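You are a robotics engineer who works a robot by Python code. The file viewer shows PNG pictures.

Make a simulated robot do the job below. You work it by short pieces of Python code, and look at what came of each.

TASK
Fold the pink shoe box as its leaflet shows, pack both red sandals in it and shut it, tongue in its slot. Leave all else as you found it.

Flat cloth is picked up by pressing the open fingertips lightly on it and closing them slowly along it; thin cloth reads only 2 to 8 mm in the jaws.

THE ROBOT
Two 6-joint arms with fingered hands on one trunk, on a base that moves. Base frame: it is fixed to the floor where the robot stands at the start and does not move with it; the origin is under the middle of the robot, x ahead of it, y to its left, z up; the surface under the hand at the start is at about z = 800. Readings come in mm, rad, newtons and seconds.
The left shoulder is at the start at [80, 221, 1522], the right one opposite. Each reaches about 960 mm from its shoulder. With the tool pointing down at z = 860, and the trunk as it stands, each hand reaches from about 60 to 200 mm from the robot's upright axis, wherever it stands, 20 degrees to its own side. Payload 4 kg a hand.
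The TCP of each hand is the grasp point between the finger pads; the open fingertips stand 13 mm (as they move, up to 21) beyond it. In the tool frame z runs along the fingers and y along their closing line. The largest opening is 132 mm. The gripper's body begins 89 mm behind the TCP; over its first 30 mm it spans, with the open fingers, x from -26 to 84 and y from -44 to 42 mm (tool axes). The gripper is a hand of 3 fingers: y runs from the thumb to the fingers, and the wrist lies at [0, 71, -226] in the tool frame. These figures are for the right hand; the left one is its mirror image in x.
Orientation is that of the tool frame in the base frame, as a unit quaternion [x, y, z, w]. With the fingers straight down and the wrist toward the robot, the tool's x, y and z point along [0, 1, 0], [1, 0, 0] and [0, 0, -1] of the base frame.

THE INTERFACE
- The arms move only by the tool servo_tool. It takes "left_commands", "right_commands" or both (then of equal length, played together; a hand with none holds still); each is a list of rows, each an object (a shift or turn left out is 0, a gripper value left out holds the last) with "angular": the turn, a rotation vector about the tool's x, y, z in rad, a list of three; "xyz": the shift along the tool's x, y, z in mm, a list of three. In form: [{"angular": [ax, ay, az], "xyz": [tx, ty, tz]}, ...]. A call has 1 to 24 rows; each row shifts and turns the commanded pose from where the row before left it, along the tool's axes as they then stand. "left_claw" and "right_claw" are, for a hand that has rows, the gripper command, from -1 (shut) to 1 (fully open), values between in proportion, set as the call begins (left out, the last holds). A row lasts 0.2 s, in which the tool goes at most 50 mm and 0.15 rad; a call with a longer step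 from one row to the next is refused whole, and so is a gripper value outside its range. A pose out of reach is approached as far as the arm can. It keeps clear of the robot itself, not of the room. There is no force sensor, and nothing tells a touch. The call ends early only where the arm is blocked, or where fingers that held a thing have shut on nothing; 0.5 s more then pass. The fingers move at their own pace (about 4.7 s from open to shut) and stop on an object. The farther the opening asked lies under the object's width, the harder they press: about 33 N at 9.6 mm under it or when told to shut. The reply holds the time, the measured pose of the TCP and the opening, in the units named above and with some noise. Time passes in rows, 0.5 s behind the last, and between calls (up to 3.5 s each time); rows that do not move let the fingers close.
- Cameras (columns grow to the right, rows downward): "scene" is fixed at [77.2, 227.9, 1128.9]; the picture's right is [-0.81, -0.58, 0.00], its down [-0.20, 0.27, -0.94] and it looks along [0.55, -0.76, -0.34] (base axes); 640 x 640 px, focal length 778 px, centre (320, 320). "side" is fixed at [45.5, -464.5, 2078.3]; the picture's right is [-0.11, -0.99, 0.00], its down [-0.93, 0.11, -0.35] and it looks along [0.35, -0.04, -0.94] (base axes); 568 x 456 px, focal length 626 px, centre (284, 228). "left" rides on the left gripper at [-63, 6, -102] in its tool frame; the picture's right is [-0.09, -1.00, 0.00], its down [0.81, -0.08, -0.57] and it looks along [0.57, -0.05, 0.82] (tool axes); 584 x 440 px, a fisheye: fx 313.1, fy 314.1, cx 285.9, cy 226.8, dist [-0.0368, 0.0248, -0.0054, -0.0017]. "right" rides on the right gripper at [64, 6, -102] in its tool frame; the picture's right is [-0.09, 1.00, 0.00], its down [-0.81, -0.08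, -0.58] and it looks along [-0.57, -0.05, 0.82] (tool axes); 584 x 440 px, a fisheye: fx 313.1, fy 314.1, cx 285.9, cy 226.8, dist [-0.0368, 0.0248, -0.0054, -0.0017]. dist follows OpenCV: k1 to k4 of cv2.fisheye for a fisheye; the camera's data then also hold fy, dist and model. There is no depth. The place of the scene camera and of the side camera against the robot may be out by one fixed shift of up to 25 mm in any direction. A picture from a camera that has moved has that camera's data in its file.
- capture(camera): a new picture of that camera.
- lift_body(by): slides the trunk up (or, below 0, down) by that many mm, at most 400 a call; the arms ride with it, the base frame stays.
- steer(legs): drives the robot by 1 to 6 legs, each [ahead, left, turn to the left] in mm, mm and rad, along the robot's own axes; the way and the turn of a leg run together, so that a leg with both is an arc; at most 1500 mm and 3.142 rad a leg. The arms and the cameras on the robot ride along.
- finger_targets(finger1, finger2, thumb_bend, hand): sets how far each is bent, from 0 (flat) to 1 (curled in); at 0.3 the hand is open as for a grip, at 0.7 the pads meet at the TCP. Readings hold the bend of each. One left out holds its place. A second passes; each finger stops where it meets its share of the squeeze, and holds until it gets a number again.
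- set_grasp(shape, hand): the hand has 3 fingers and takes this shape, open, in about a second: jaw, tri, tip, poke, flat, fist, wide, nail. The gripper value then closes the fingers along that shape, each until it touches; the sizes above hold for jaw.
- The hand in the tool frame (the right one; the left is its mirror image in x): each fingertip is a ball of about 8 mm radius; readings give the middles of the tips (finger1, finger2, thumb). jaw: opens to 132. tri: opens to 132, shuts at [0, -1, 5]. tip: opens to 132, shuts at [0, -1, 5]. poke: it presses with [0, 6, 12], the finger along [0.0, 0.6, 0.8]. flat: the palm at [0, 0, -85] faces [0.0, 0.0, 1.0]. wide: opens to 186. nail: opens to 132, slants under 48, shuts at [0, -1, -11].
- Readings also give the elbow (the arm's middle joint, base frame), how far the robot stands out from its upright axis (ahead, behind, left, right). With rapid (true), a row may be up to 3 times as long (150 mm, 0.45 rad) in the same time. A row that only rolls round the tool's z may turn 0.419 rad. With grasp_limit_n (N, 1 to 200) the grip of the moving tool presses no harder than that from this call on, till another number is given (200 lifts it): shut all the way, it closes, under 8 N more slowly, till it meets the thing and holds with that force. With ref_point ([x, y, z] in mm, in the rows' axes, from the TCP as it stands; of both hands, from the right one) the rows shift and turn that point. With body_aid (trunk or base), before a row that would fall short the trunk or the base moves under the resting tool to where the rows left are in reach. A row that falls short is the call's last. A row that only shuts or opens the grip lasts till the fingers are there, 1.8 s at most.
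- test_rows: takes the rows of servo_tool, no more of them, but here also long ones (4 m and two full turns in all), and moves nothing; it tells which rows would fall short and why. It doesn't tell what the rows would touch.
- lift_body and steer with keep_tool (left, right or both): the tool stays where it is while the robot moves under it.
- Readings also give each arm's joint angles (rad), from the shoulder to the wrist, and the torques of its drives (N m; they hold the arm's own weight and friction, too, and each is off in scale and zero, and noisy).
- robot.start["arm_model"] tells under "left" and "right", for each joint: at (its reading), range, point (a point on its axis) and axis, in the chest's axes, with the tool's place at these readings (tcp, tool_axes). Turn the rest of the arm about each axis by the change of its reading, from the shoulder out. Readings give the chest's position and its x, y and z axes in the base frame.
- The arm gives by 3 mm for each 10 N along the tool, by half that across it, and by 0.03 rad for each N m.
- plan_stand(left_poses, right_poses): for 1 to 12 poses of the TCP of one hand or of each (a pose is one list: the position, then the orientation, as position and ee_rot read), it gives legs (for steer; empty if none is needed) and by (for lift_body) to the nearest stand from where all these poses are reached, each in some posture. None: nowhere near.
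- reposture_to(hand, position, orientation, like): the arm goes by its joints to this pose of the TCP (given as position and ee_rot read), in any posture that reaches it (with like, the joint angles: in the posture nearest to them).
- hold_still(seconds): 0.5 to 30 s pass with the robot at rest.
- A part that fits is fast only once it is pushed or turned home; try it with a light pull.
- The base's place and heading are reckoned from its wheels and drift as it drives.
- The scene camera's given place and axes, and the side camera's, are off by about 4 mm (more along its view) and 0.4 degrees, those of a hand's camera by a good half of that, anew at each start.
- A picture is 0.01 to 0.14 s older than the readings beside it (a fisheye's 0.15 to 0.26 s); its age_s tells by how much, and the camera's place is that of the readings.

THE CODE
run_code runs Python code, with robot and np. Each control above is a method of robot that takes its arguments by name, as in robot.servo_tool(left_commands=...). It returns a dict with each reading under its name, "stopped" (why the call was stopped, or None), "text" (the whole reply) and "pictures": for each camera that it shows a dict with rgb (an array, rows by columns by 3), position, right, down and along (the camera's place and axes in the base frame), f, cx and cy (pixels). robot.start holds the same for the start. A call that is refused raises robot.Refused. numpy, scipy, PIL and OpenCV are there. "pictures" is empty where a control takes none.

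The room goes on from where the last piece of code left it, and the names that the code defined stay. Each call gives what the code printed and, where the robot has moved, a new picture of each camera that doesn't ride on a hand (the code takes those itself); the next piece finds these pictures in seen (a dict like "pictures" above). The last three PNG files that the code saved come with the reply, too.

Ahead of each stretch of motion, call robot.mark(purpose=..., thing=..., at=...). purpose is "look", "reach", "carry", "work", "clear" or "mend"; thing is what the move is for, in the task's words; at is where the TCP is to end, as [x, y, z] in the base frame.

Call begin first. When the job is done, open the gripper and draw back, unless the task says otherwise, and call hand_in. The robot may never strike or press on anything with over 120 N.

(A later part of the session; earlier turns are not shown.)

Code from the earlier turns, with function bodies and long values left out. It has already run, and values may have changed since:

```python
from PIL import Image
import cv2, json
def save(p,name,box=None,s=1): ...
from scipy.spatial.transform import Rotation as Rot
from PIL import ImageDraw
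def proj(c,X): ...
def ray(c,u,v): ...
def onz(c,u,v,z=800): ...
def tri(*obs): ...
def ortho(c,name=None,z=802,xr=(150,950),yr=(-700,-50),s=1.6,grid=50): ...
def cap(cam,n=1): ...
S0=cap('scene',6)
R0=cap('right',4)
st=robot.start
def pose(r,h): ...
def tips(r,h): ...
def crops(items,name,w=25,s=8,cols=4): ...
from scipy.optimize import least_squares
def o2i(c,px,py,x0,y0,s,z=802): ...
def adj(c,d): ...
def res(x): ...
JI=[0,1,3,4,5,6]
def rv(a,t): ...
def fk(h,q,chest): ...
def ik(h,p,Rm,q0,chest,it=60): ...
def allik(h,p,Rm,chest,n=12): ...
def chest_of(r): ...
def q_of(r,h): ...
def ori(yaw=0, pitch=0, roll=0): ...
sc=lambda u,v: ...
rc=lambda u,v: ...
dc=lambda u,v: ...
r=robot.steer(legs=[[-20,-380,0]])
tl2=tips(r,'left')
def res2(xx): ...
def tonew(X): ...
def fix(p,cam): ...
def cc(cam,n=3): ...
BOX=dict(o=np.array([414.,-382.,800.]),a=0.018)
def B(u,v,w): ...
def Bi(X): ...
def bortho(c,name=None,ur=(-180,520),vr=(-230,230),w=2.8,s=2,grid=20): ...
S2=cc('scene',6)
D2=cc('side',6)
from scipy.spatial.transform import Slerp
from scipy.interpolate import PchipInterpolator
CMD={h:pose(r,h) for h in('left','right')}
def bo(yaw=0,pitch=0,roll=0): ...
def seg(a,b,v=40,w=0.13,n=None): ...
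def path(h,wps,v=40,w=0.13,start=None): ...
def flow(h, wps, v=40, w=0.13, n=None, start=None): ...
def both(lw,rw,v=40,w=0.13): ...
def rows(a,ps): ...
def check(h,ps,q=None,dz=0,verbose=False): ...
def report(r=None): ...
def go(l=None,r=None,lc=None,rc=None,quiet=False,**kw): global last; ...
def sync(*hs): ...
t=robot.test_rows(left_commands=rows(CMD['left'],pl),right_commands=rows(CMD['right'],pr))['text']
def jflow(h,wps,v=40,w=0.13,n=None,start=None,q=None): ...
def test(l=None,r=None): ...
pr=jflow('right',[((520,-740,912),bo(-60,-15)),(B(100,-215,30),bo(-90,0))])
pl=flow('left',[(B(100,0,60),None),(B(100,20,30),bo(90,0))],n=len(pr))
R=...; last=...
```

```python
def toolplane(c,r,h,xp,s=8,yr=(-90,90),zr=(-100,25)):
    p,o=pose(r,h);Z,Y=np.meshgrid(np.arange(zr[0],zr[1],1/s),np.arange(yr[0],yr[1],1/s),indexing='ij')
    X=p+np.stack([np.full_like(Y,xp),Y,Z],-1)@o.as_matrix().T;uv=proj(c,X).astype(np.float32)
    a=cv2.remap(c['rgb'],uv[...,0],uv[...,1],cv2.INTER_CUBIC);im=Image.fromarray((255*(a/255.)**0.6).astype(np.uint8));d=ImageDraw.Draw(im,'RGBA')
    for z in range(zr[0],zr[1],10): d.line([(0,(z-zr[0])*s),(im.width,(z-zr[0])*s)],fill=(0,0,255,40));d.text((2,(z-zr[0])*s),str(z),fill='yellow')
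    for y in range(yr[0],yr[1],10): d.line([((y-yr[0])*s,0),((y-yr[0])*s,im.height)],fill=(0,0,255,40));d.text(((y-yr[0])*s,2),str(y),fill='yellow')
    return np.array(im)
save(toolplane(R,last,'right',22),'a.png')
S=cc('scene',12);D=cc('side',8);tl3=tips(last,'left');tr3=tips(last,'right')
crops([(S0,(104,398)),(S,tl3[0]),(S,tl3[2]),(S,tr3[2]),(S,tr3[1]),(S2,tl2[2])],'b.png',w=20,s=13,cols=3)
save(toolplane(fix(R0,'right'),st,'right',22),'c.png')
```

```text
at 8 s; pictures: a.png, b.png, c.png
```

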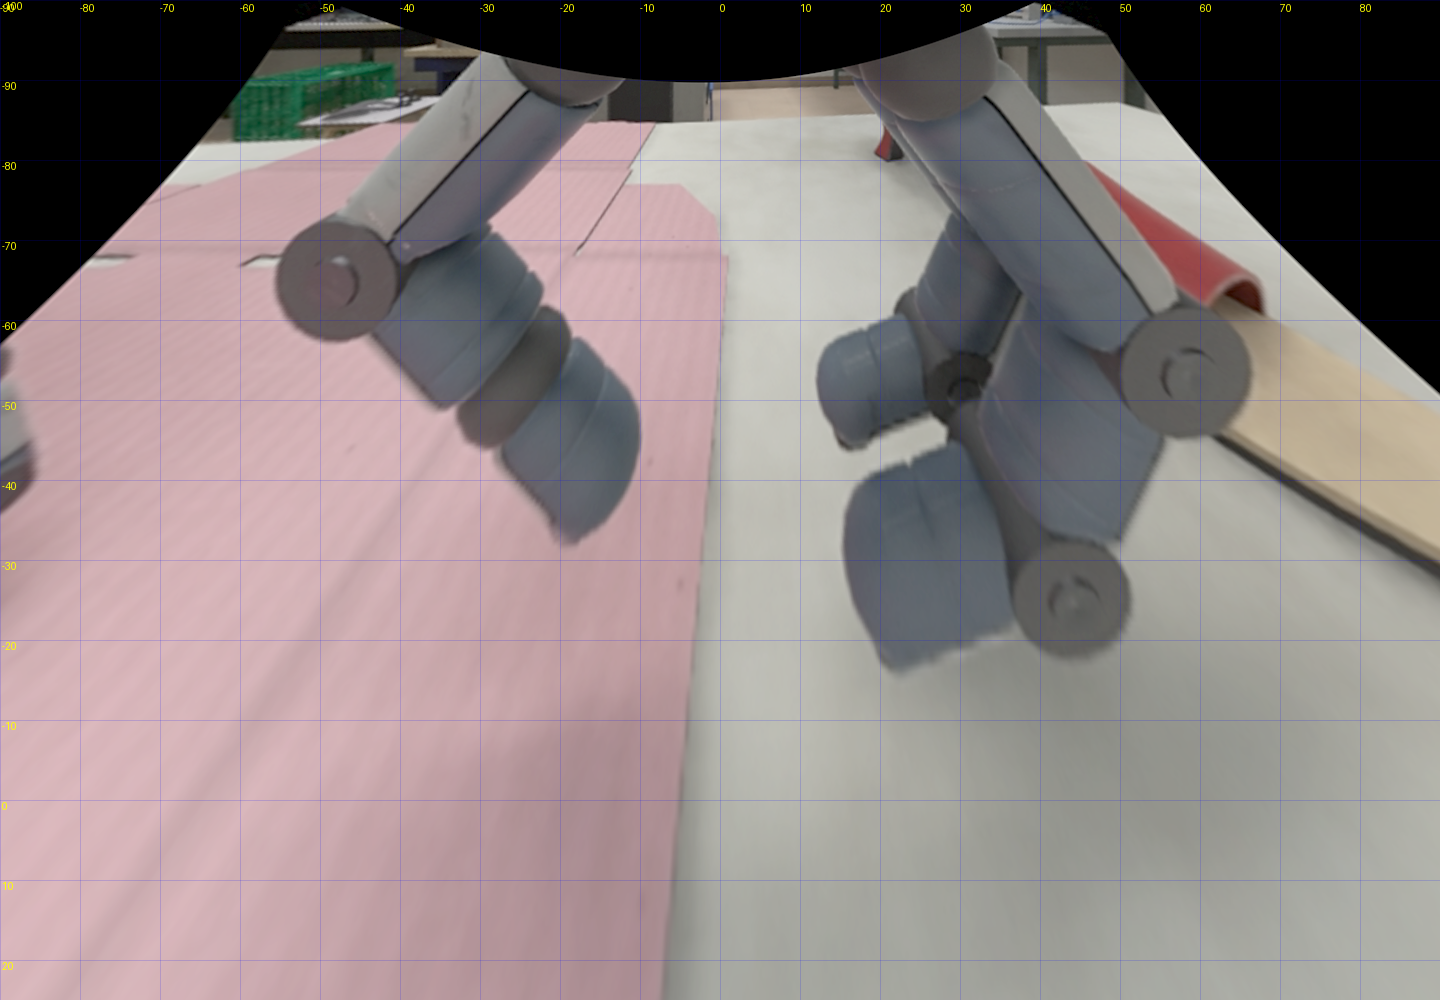

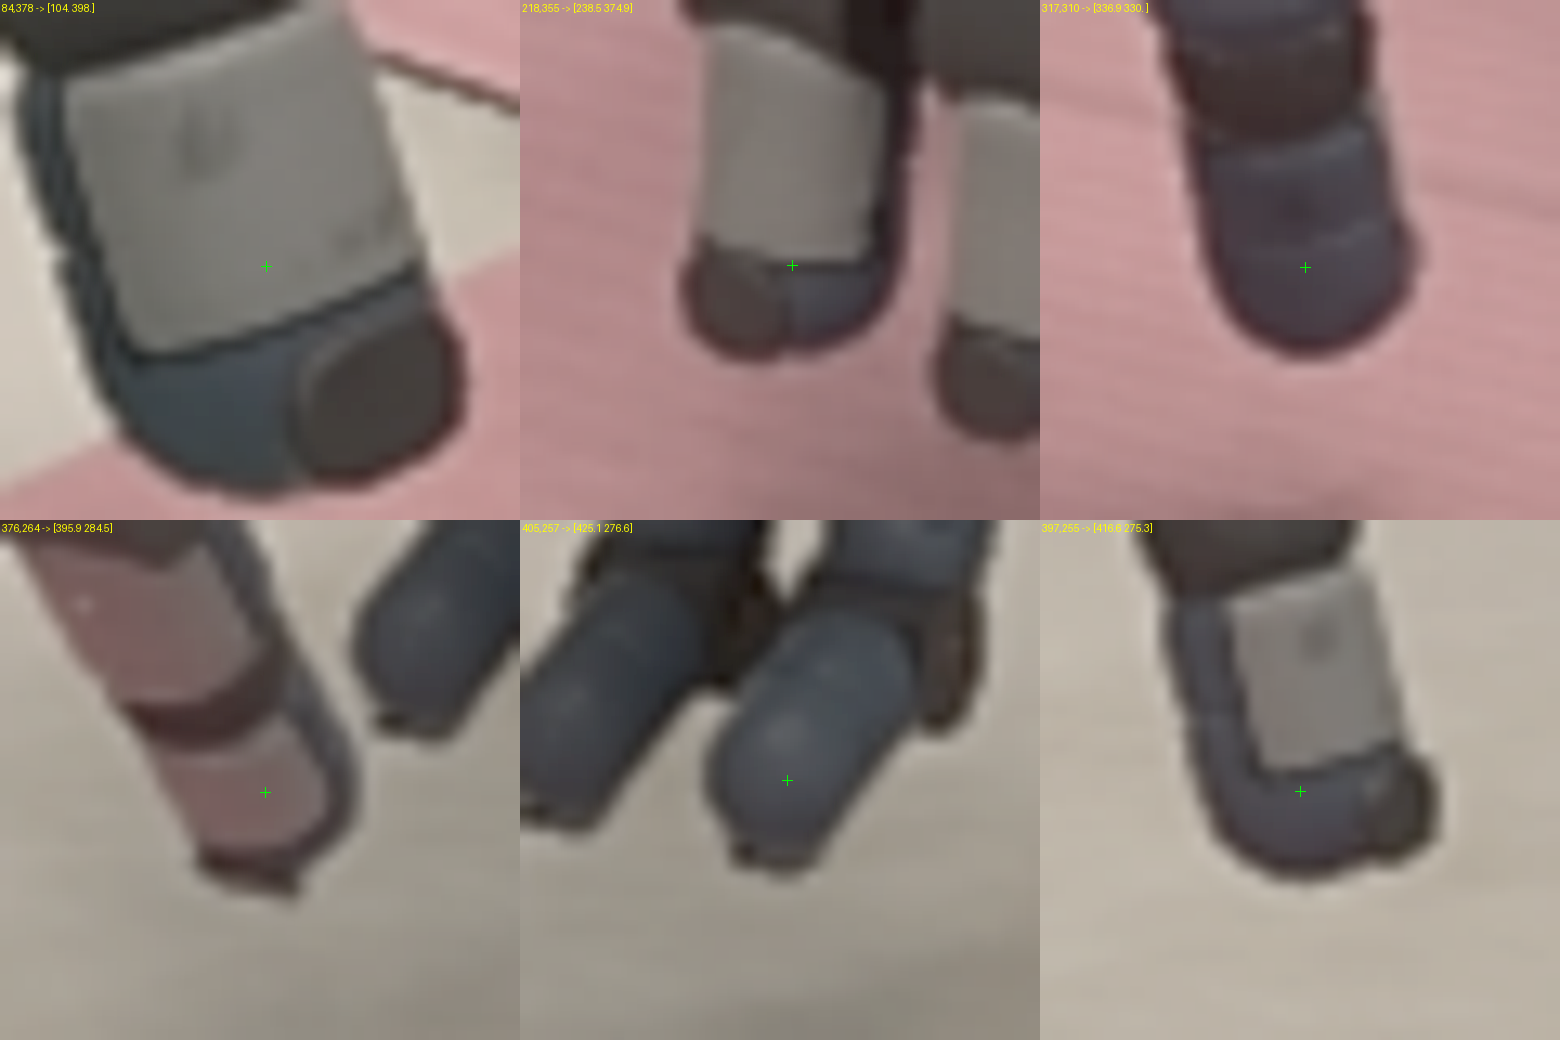

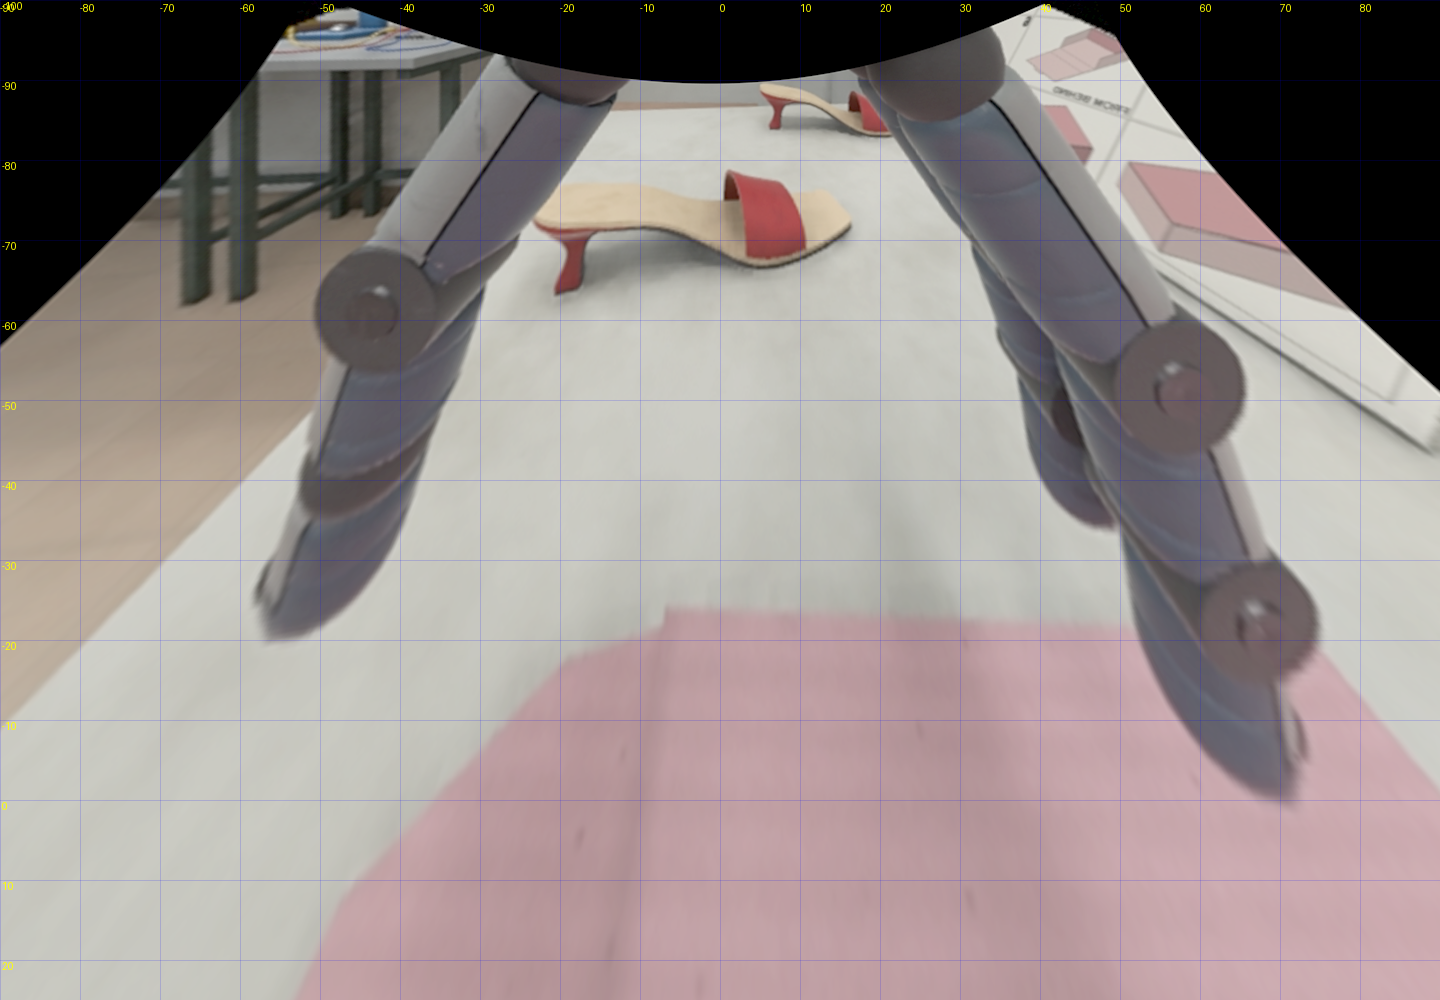

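```python
sync('left','right')
def at(loc,X,o): return (np.array(X,float)-o.apply(loc),o)
FN=np.array([0,25.9,-10.9])
robot.mark(purpose='reach',thing='pink shoe box, right side wall',at=at(FN,B(100,-226,10),bo(-90,20))[0].tolist())
go(flow('left',[(B(100,22,17),bo(90,0))],n=4),flow('right',[at(FN,B(100,-226,13),bo(-90,20))],n=4))
go(path('left',[(B(100,22,12.5),bo(90,0))],v=2.5),path('right',[at(FN,B(100,-226,8.5),bo(-90,20))],v=2.5))
print(last['right_fingertips'],last['left_fingertips'])
S=cc('scene',6);R=cc('right',3);save(R,'a.png',None,2.2)
crops([(S,tips(last,'right')[1]),(S,tips(last,'left')[0]),(S,tips(last,'left')[2])],'b.png',w=30,s=9,cols=3)
```

```text
left box [101.7  22.4  17.4] err [1.7 0.4 0.4] [-0.1 -0.   0.1] w 131.7 tips [[113.7, 96.3, 12.2], [89.5, 96.3, 12.7], [102.3, -52.3, 13.2]] 
   q [-0.248  0.298  0.988  0.737 -1.182  1.583] tq [ 0.05 17.33  7.26  0.4   0.51 -0.07] bend [0.3, 0.3, 0.3]
right box [  97.  -196.5   12.1] err [-3.   1.4  0.5] [ 0.  -0.  -0.2] w 35.9 tips [[108.9, -224.8, 13.3], [85.0, -224.3, 13.7], [97.4, -175.2, 32.5]] 
   q [ 0.23   0.396  0.698  1.    -1.527  1.038] tq [ 0.1  13.9   5.8   0.6  -0.36  0.14] bend [0.64, 0.64, 0.48]
t 9.1 chest [-16.7, -393.7, 1520.8] stopped None
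left box [101.6  21.8  15.4] err [ 1.6 -0.2  2.9] [ 0.  -0.1 -0. ] w 131.7 tips [[114.2, 96.8, 10.5], [89.3, 96.8, 10.1], [102.0, -52.9, 11.1]] 
   q [-0.25   0.307  0.969  0.737 -1.173  1.58 ] tq [ 0.01 15.4   5.46 -0.29  0.75 -0.17] bend [0.29, 0.29, 0.3]
right box [  96.2 -196.3    8.7] err [-3.8  1.6  1.6] [-0.2 -0.  -0.2] w 36.0 tips [[108.1, -224.6, 10.0], [84.2, -224.0, 10.4], [96.6, -174.9, 29.0]] 
   q [ 0.227  0.414  0.658  0.998 -1.511  1.021] tq [-0.29 12.7   5.19  0.42  0.03  0.01] bend [0.64, 0.64, 0.48]
t 10.2 chest [-16.8, -393.3, 1522.7] stopped None
[[12.0, 26.2, -10.8], [-11.9, 25.6, -11.0], [0.3, -27.0, -11.9]] [[-12.6, 75.0, 4.9], [12.3, 75.0, 5.3], [-0.4, -74.7, 4.3]]
at 10 s; pictures: scene, side, a.png, b.png
```

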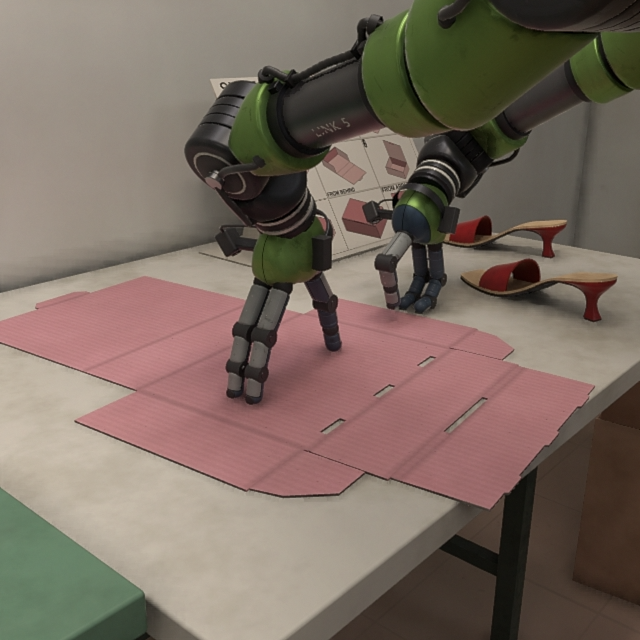

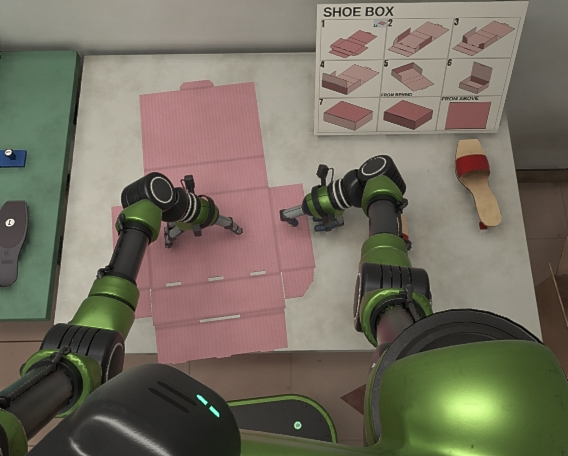

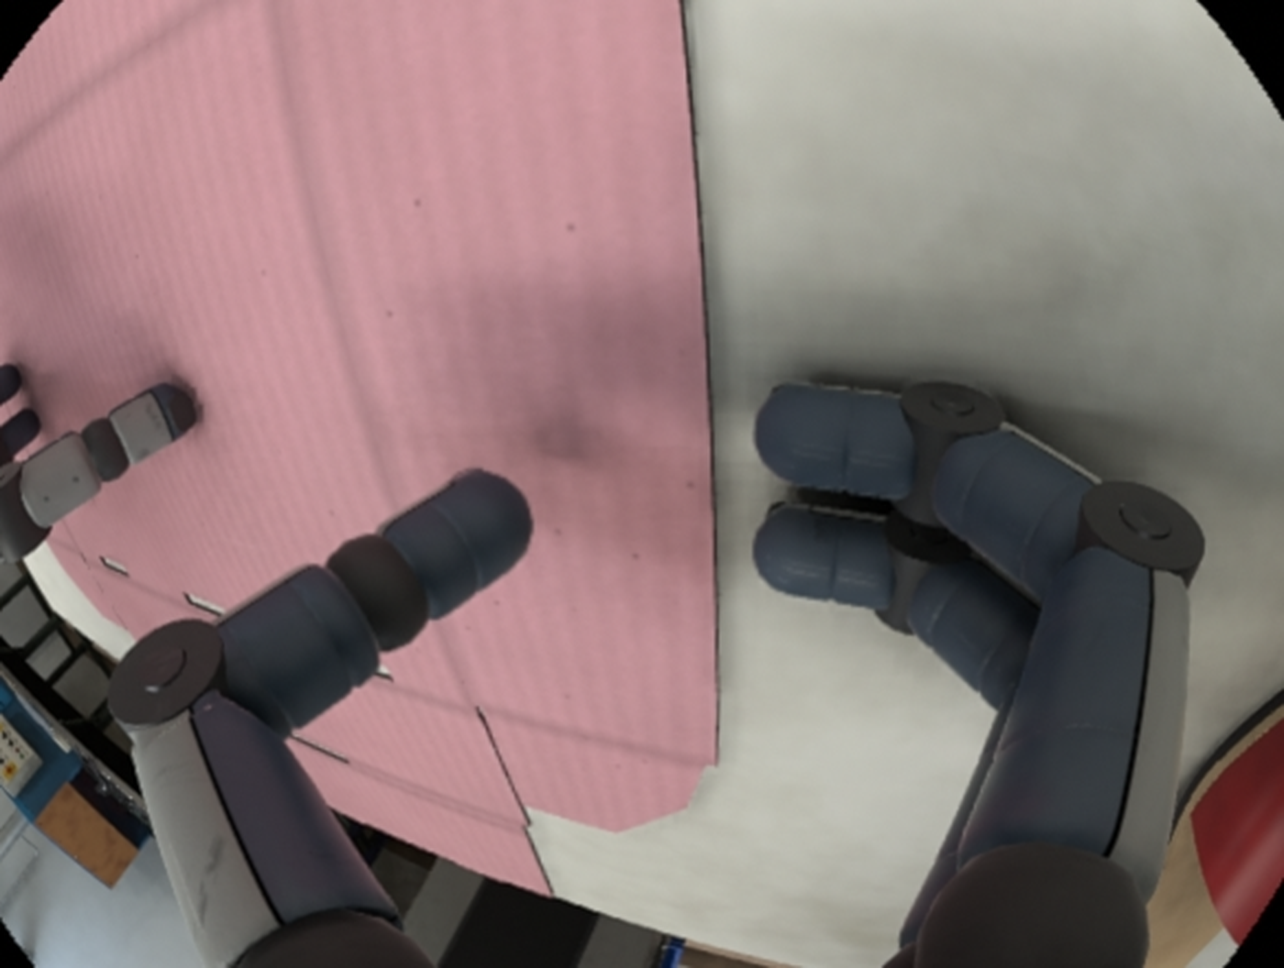

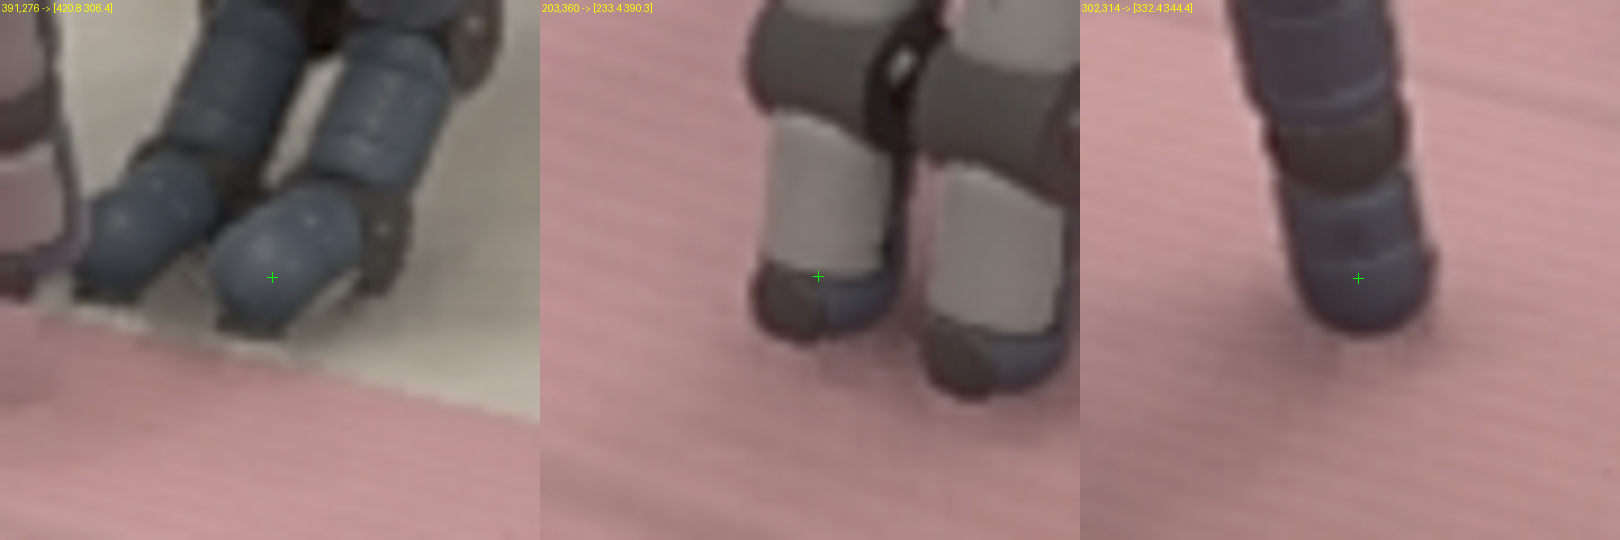

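```python
def sh(h,du=0,dv=0,dw=0): return (CMD[h][0]+B(du,dv,dw)-B(0,0,0),CMD[h][1])
robot.mark(purpose='work',thing='pink shoe box, right side wall',at=sh('right',0,12,-2)[0].tolist())
go([sh('left',0,0,-2)],path('right',[sh('right',0,4,-2),sh('right',0,13,-2)],v=3))
print(last['right_fingertips'],last['left_fingertips'])
S=cc('scene',6);R=cc('right',3);save(R,'a.png',None,2.2)
crops([(S,tips(last,'right')[1]),(S,B(0,-212,0)),(S,B(200,-212,0))],'b.png',w=30,s=9,cols=3)
```

```text
left box [101.8  21.8  15.6] err [ 1.8 -0.2  5.1] [ 0.  -0.1 -0. ] w 131.8 tips [[113.9, 95.5, 11.0], [89.7, 96.2, 10.7], [101.9, -53.2, 10.9]] 
   q [-0.25   0.311  0.963  0.738 -1.171  1.578] tq [-0.43 14.19  4.45  0.36  0.84 -0.19] bend [0.3, 0.29, 0.24]
right box [  98.1 -184.4    7.3] err [-1.9  0.5  2.2] [-0.7 -0.3 -0.3] w 37.2 tips [[110.0, -212.7, 8.9], [86.2, -213.5, 8.6], [98.4, -162.9, 27.5]] 
   q [ 0.199  0.405  0.67   1.004 -1.487  1.038] tq [-1.38  9.74  2.75  0.68 -0.36  0.1 ] bend [0.63, 0.63, 0.48]
t 11.8 chest [-18.9, -393.5, 1521.8] stopped None
[[12.0, 26.2, -10.8], [-11.8, 27.1, -10.9], [0.3, -27.0, -11.9]] [[-12.1, 73.7, 4.6], [12.1, 74.4, 4.9], [-0.1, -75.0, 4.7]]
at 12 s; pictures: scene, side, a.png, b.png
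```

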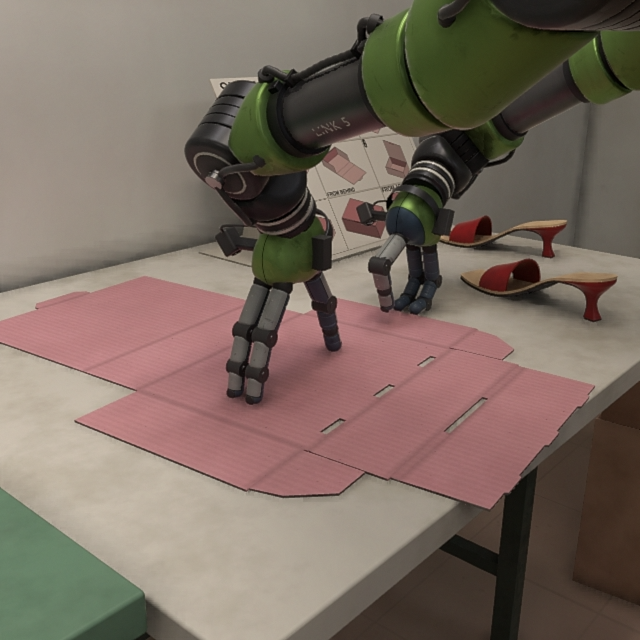

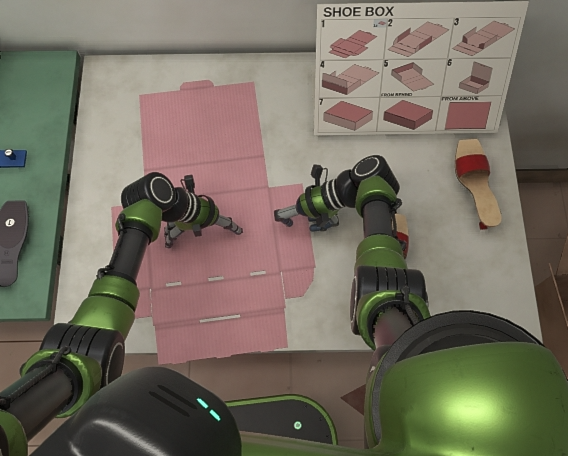

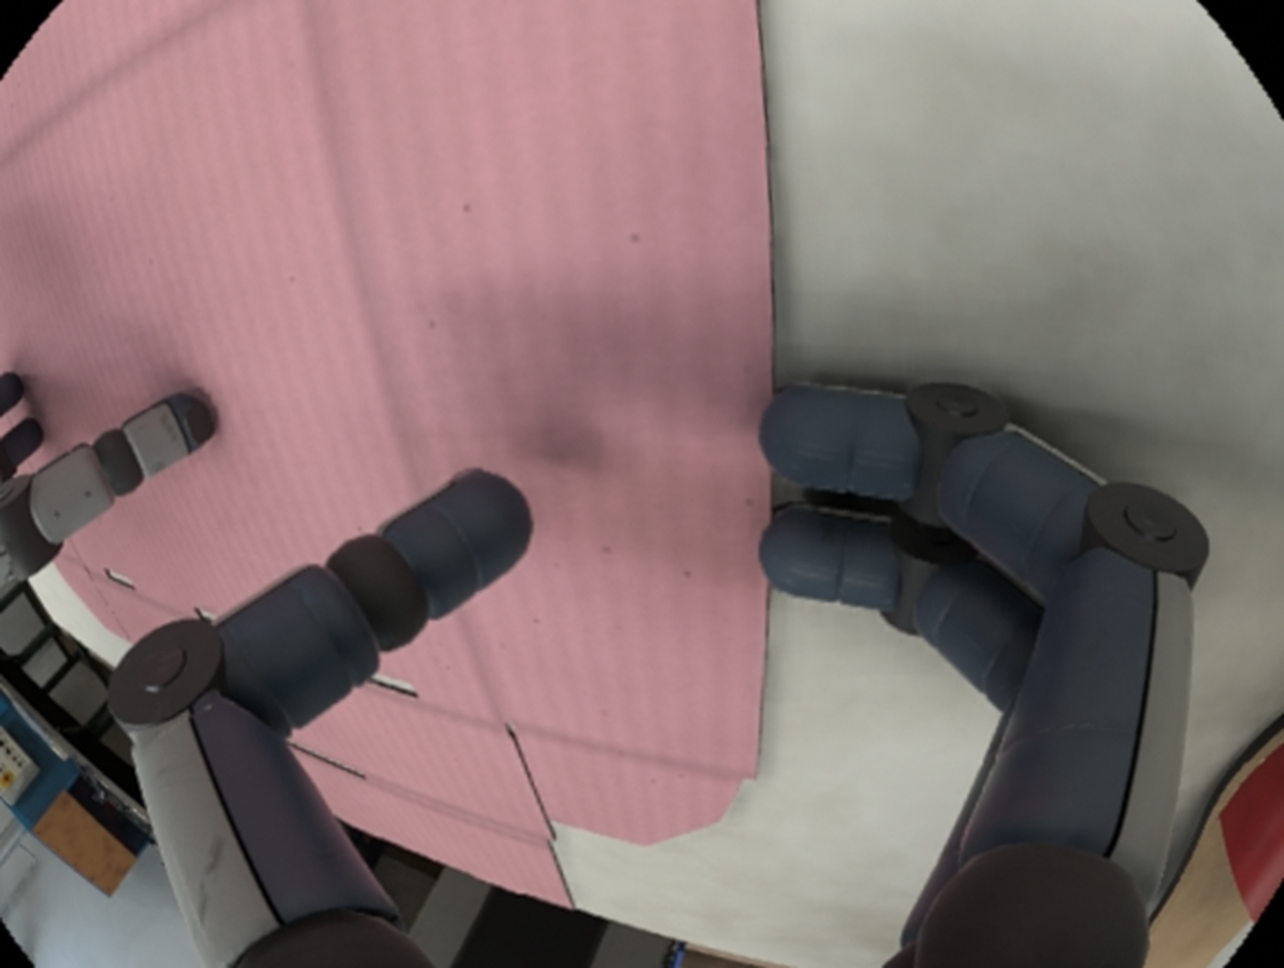

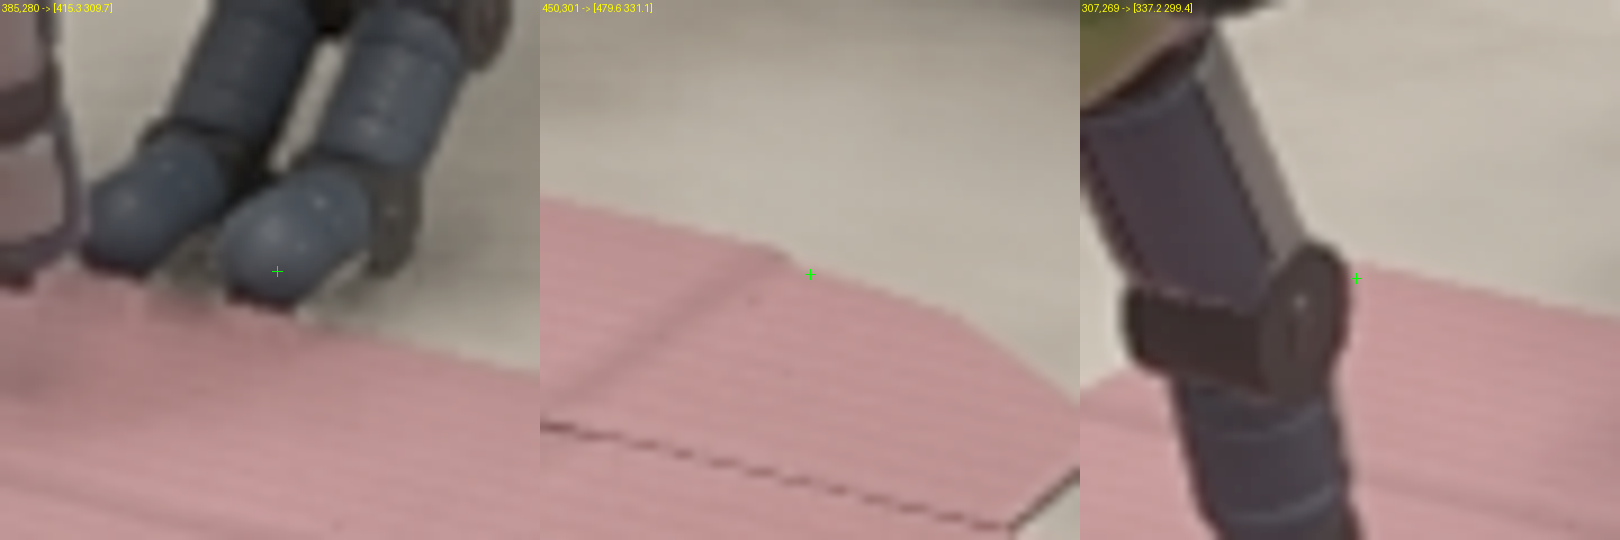

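```python
go(r=path('right',[sh('right',0,3.5,0.5),sh('right',0,4.5,5),sh('right',0,5.5,12),sh('right',0,7,18)],v=3))
print(last['right_fingertips'])
def view(h=None,X=None,w=110,s=4):
    global S,D,H
    S=cc('scene',4);D=cc('side',4)
    if h:
        H=cc(h,2);save(H,'a.png',None,2)
    if X is not None: crops([(S,X),(D,X)],'b.png',w=w,s=s,cols=2)
view('right',B(100,-200,10))
```

```text
left box [102.2  23.   14.2] err [2.2 1.  3.7] [ 0.  -0.2 -0.1] w 131.5 tips [[114.5, 96.6, 9.6], [90.3, 97.4, 9.2], [102.2, -52.0, 9.5]] 
   q [-0.246  0.311  0.965  0.738 -1.173  1.573] tq [-2.51 14.64  4.25  1.73  0.71  0.04] bend [0.3, 0.3, 0.28]
right box [  97.5 -179.4   22.2] err [-2.5 -1.5 -0.9] [-0.4 -0.  -0.3] w 36.0 tips [[109.2, -206.0, 23.6], [84.8, -206.1, 23.7], [97.9, -157.9, 42.5]] 
   q [ 0.188  0.347  0.817  1.009 -1.529  1.119] tq [-5.41 10.75  5.28  2.8  -1.15  0.05] bend [0.64, 0.64, 0.48]
t 14.5 chest [-17.3, -396.5, 1522.3] stopped None
[[11.9, 24.6, -10.2], [-12.5, 24.7, -10.4], [0.3, -27.0, -11.9]]
at 14 s; pictures: scene, side, a.png, b.png
```

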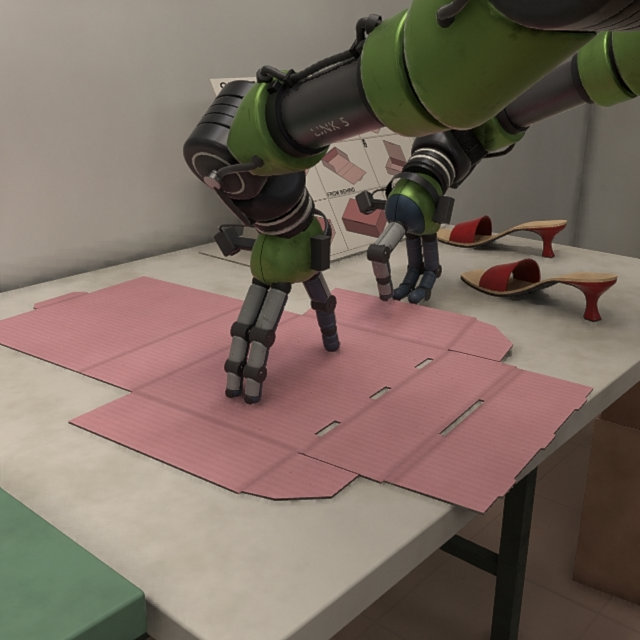

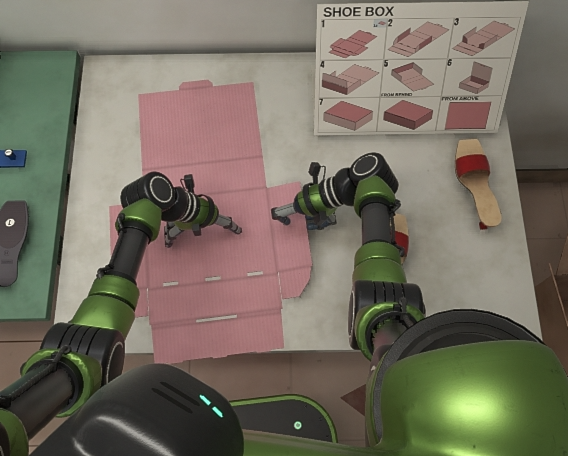

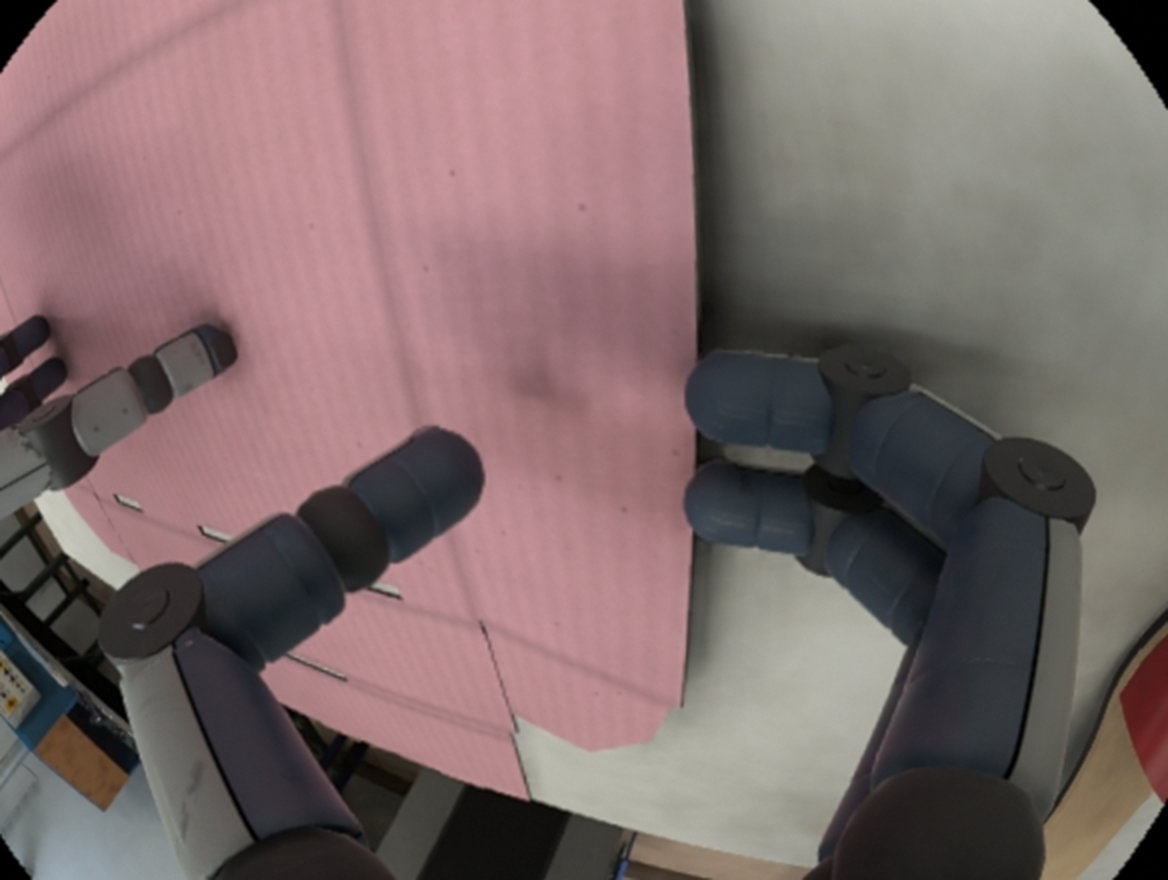

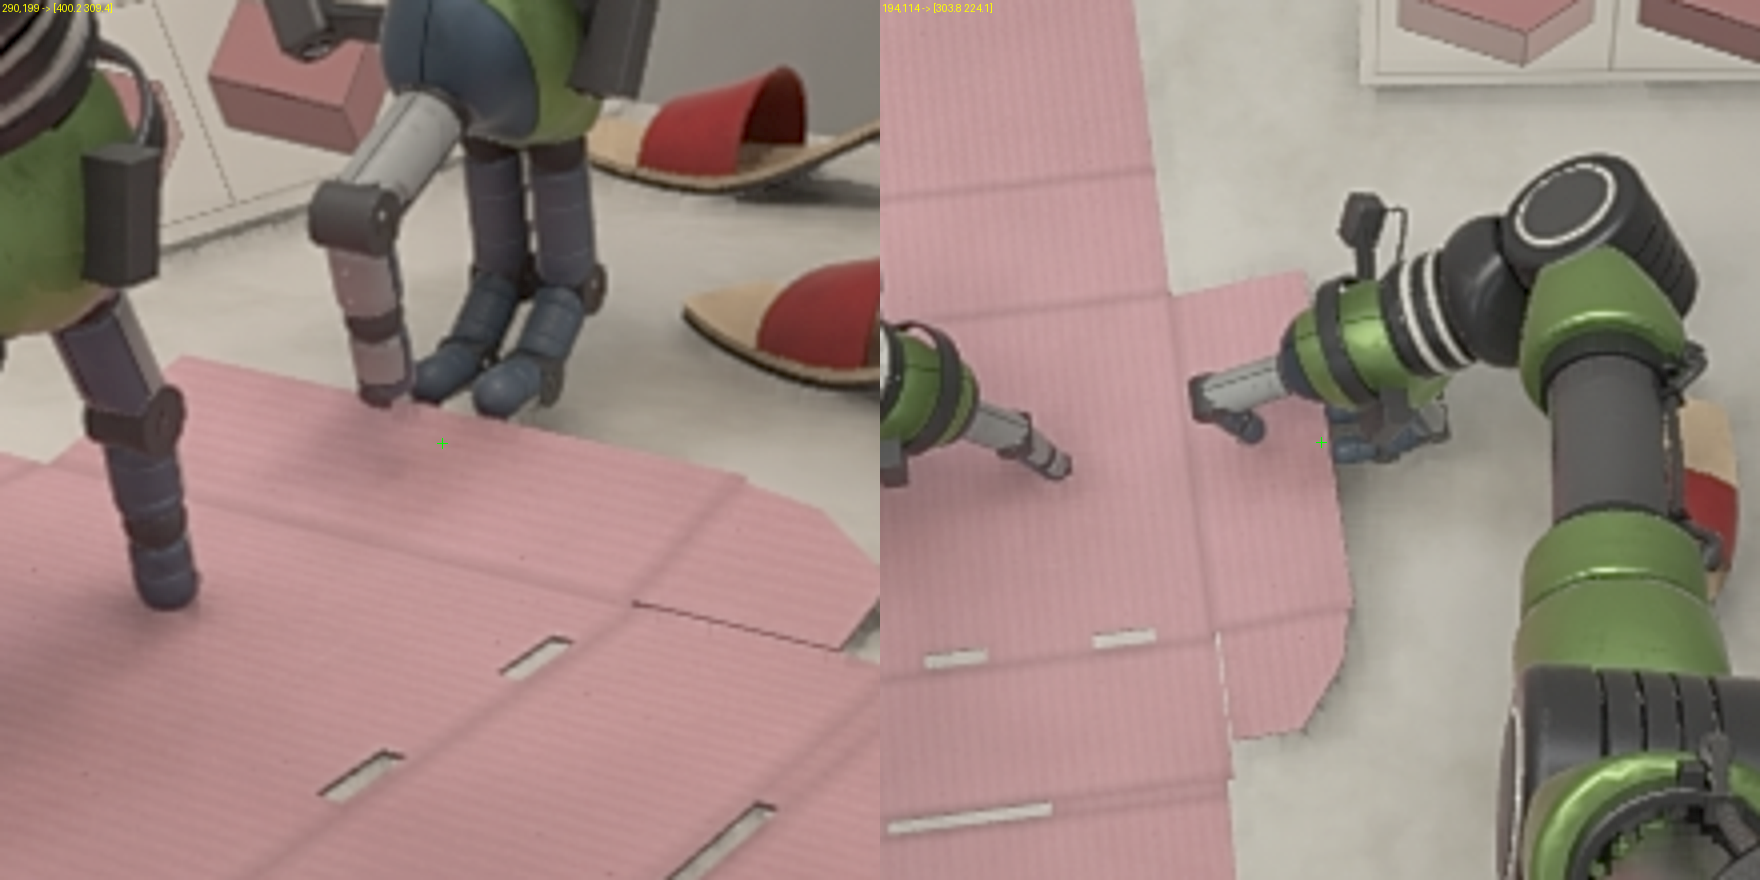

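```python
ANG=dict(l=0,r=12,le=0,re=0,f=0,f2=0,f3=0,b=0,lid=0,t=0)
def model(**kw):
    A={k:np.radians(v) for k,v in {**ANG,**kw}.items()};h=1.4;M={}
    M['floor']=[(0,137,h),(201,137,h),(201,-137,h),(0,-137,h)]
    for c in(-89,0,89): M['slot%d'%c]=[(3,c-15.7,2.7),(10.5,c-15.7,2.7),(10.5,c+15.7,2.7),(3,c+15.7,2.7)]
    for k,s in(('l',1),('r',-1)):
        d=np.array([0,s*np.cos(A[k]),np.sin(A[k])]);n=np.array([0,-s*np.sin(A[k]),np.cos(A[k])]);o=np.array([4,s*137,h]);U=np.array([1,0,0])
        M[k]=[o,o+196*U,o+196*U+75.5*d,o+75.5*d];e=-U*np.cos(A[k+'e'])+n*np.sin(A[k+'e'])
        M[k+'e']=[o+2*d,o+72*d,o+66.5*d+28*e,o+39.5*d+60*e,o+2*d+60*e]
    V=np.array([0,1,0]);o=np.array([0,0,h]);a=0
    for k,l,w0,w1 in(('f',75,138,138),('f2',8.5,135,134),('f3',73,134,131.3)):
        a+=A[k];d=np.array([-np.cos(a),0,np.sin(a)]);M[k]=[o+w0*V,o+w1*V+l*d]
        if k=='f3':
            for c in(89,0,-89): M[k]+=[o+l*d+(c+14.5)*V,o+(l+3)*d+(c+13.5)*V,o+(l+3)*d+(c-13.5)*V,o+l*d+(c-14.5)*V]
        M[k]+=[o-w1*V+l*d,o-w0*V]
        if k=='f2': M['tslot']=[o+42.5*V+.7*d,o+42.5*V+7*d,o-42.5*V+7*d,o-42.5*V+.7*d]
        o=o+l*d
    o=np.array([201,0,h]);a=0
    for k,l in(('b',77.5),('lid',198)):
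        a+=A[k];d=np.array([np.cos(a),0,np.sin(a)]);M[k]=[o+136.5*V,o+136.5*V+l*d,o-136.5*V+l*d,o-136.5*V];o=o+l*d
    a+=A['t'];d=np.array([np.cos(a),0,np.sin(a)]);M['t']=[o+40*V,o+40*V+9*d,o+29*V+21*d,o-29*V+21*d,o-40*V+9*d,o-40*V]
    return {k:np.array(v,float) for k,v in M.items()}
def BW(P): return BOX['o']+Rot.from_euler('z',BOX['a']).apply(P)
def overlay(c,box=None,s=2,only=None,**kw):
    box=box or (0,0,c['rgb'].shape[1],c['rgb'].shape[0])
    im=Image.fromarray((255*(c['rgb']/255.)**0.8).astype(np.uint8)).crop(box);im=im.resize((int(im.width*s),int(im.height*s)),Image.BICUBIC);d=ImageDraw.Draw(im,'RGBA')
    for k,Pn in model(**kw).items():
        if only is not None and k not in only: continue
        Pn=BW(Pn)
        for a,b in zip(Pn,np.roll(Pn,-1,0)):
            uv=(proj(c,np.linspace(a,b,max(2,int(np.linalg.norm(a-b)/3))))-box[:2]+.5)*s
            for u,v in uv: d.ellipse([u-.8,v-.8,u+.8,v+.8],fill=(0,255,0,200))
    return np.array(im)
SREF=S2;DREF=D2;BREF=dict(o=BOX['o'].copy(),a=BOX['a'])
def pinkness(c):
    a=c['rgb'].astype(np.float32);return (a[...,0]-a[...,1])/(a[...,0]+a[...,1]+1)
def fitpose(pairs,regs,apply=True):
    from scipy.ndimage import map_coordinates,gaussian_filter
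    G=np.vstack([np.stack(np.meshgrid(np.arange(*u,1.),np.arange(*v,1.),[2.7]),-1).reshape(-1,3) for u,v in regs])
    W=lambda o,a:np.array(o)+Rot.from_euler('z',a).apply(G)
    xx=np.r_[BOX['o'][:2],BOX['a']*100]
    for sg in(3,1.5,0.7):
        Z=[]
        for c,cr in pairs:
            ref=map_coordinates(gaussian_filter(pinkness(cr),sg),proj(cr,W(BREF['o'],BREF['a'])).T[::-1],order=1);Z.append((c,gaussian_filter(pinkness(c),sg).astype(float),ref-np.median(ref)))
        def f(x):
            out=[]
            for c,im,ref in Z:
                v=map_coordinates(im,proj(c,W([x[0],x[1],799],x[2]/100)).T[::-1],order=1);out.append(v-np.median(v)-ref)
            return np.concatenate(out)
        so=least_squares(f,xx,loss='cauchy',f_scale=0.02);xx=so.x
    print('pose',xx.round(2),'moved',(xx-np.r_[BOX['o'][:2],BOX['a']*100]).round(2),'rms',so.fun.std().round(4))
    if apply: BOX['o']=np.array([xx[0],xx[1],799.]);BOX['a']=xx[2]/100
fitpose([(S,SREF)],[((-10,25),(-120,120)),((-170,-60),(-150,150))])
save(overlay(S,(0,240,640,540),2.6),'a.png');save(overlay(H),'b.png');save(overlay(D,(90,60,340,380),4),'c.png');report()
```

```text
pose [ 414.24 -376.91    0.98] moved [ 0.74  5.79 -0.82] rms 0.0067
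left box [101.2  18.   14.2] err [2.2 1.  3.7] [ 0.  -0.2 -0.1] w 131.5 tips [[112.9, 91.8, 9.6], [88.7, 92.3, 9.2], [101.8, -57.0, 9.5]] 
   q [-0.246  0.311  0.965  0.738 -1.173  1.573] tq [-2.51 14.64  4.25  1.73  0.71  0.04] bend [0.3, 0.3, 0.28]
right box [  98.2 -184.4   22.2] err [-2.5 -1.5 -0.9] [-0.4 -0.  -0.3] w 36.0 tips [[110.1, -210.9, 23.6], [85.7, -211.1, 23.7], [98.4, -162.9, 42.5]] 
   q [ 0.188  0.347  0.817  1.009 -1.529  1.119] tq [-5.41 10.75  5.28  2.8  -1.15  0.05] bend [0.64, 0.64, 0.48]
t 14.5 chest [-17.3, -396.5, 1522.3] stopped None
at 14 s; pictures: a.png, b.png, c.png
```

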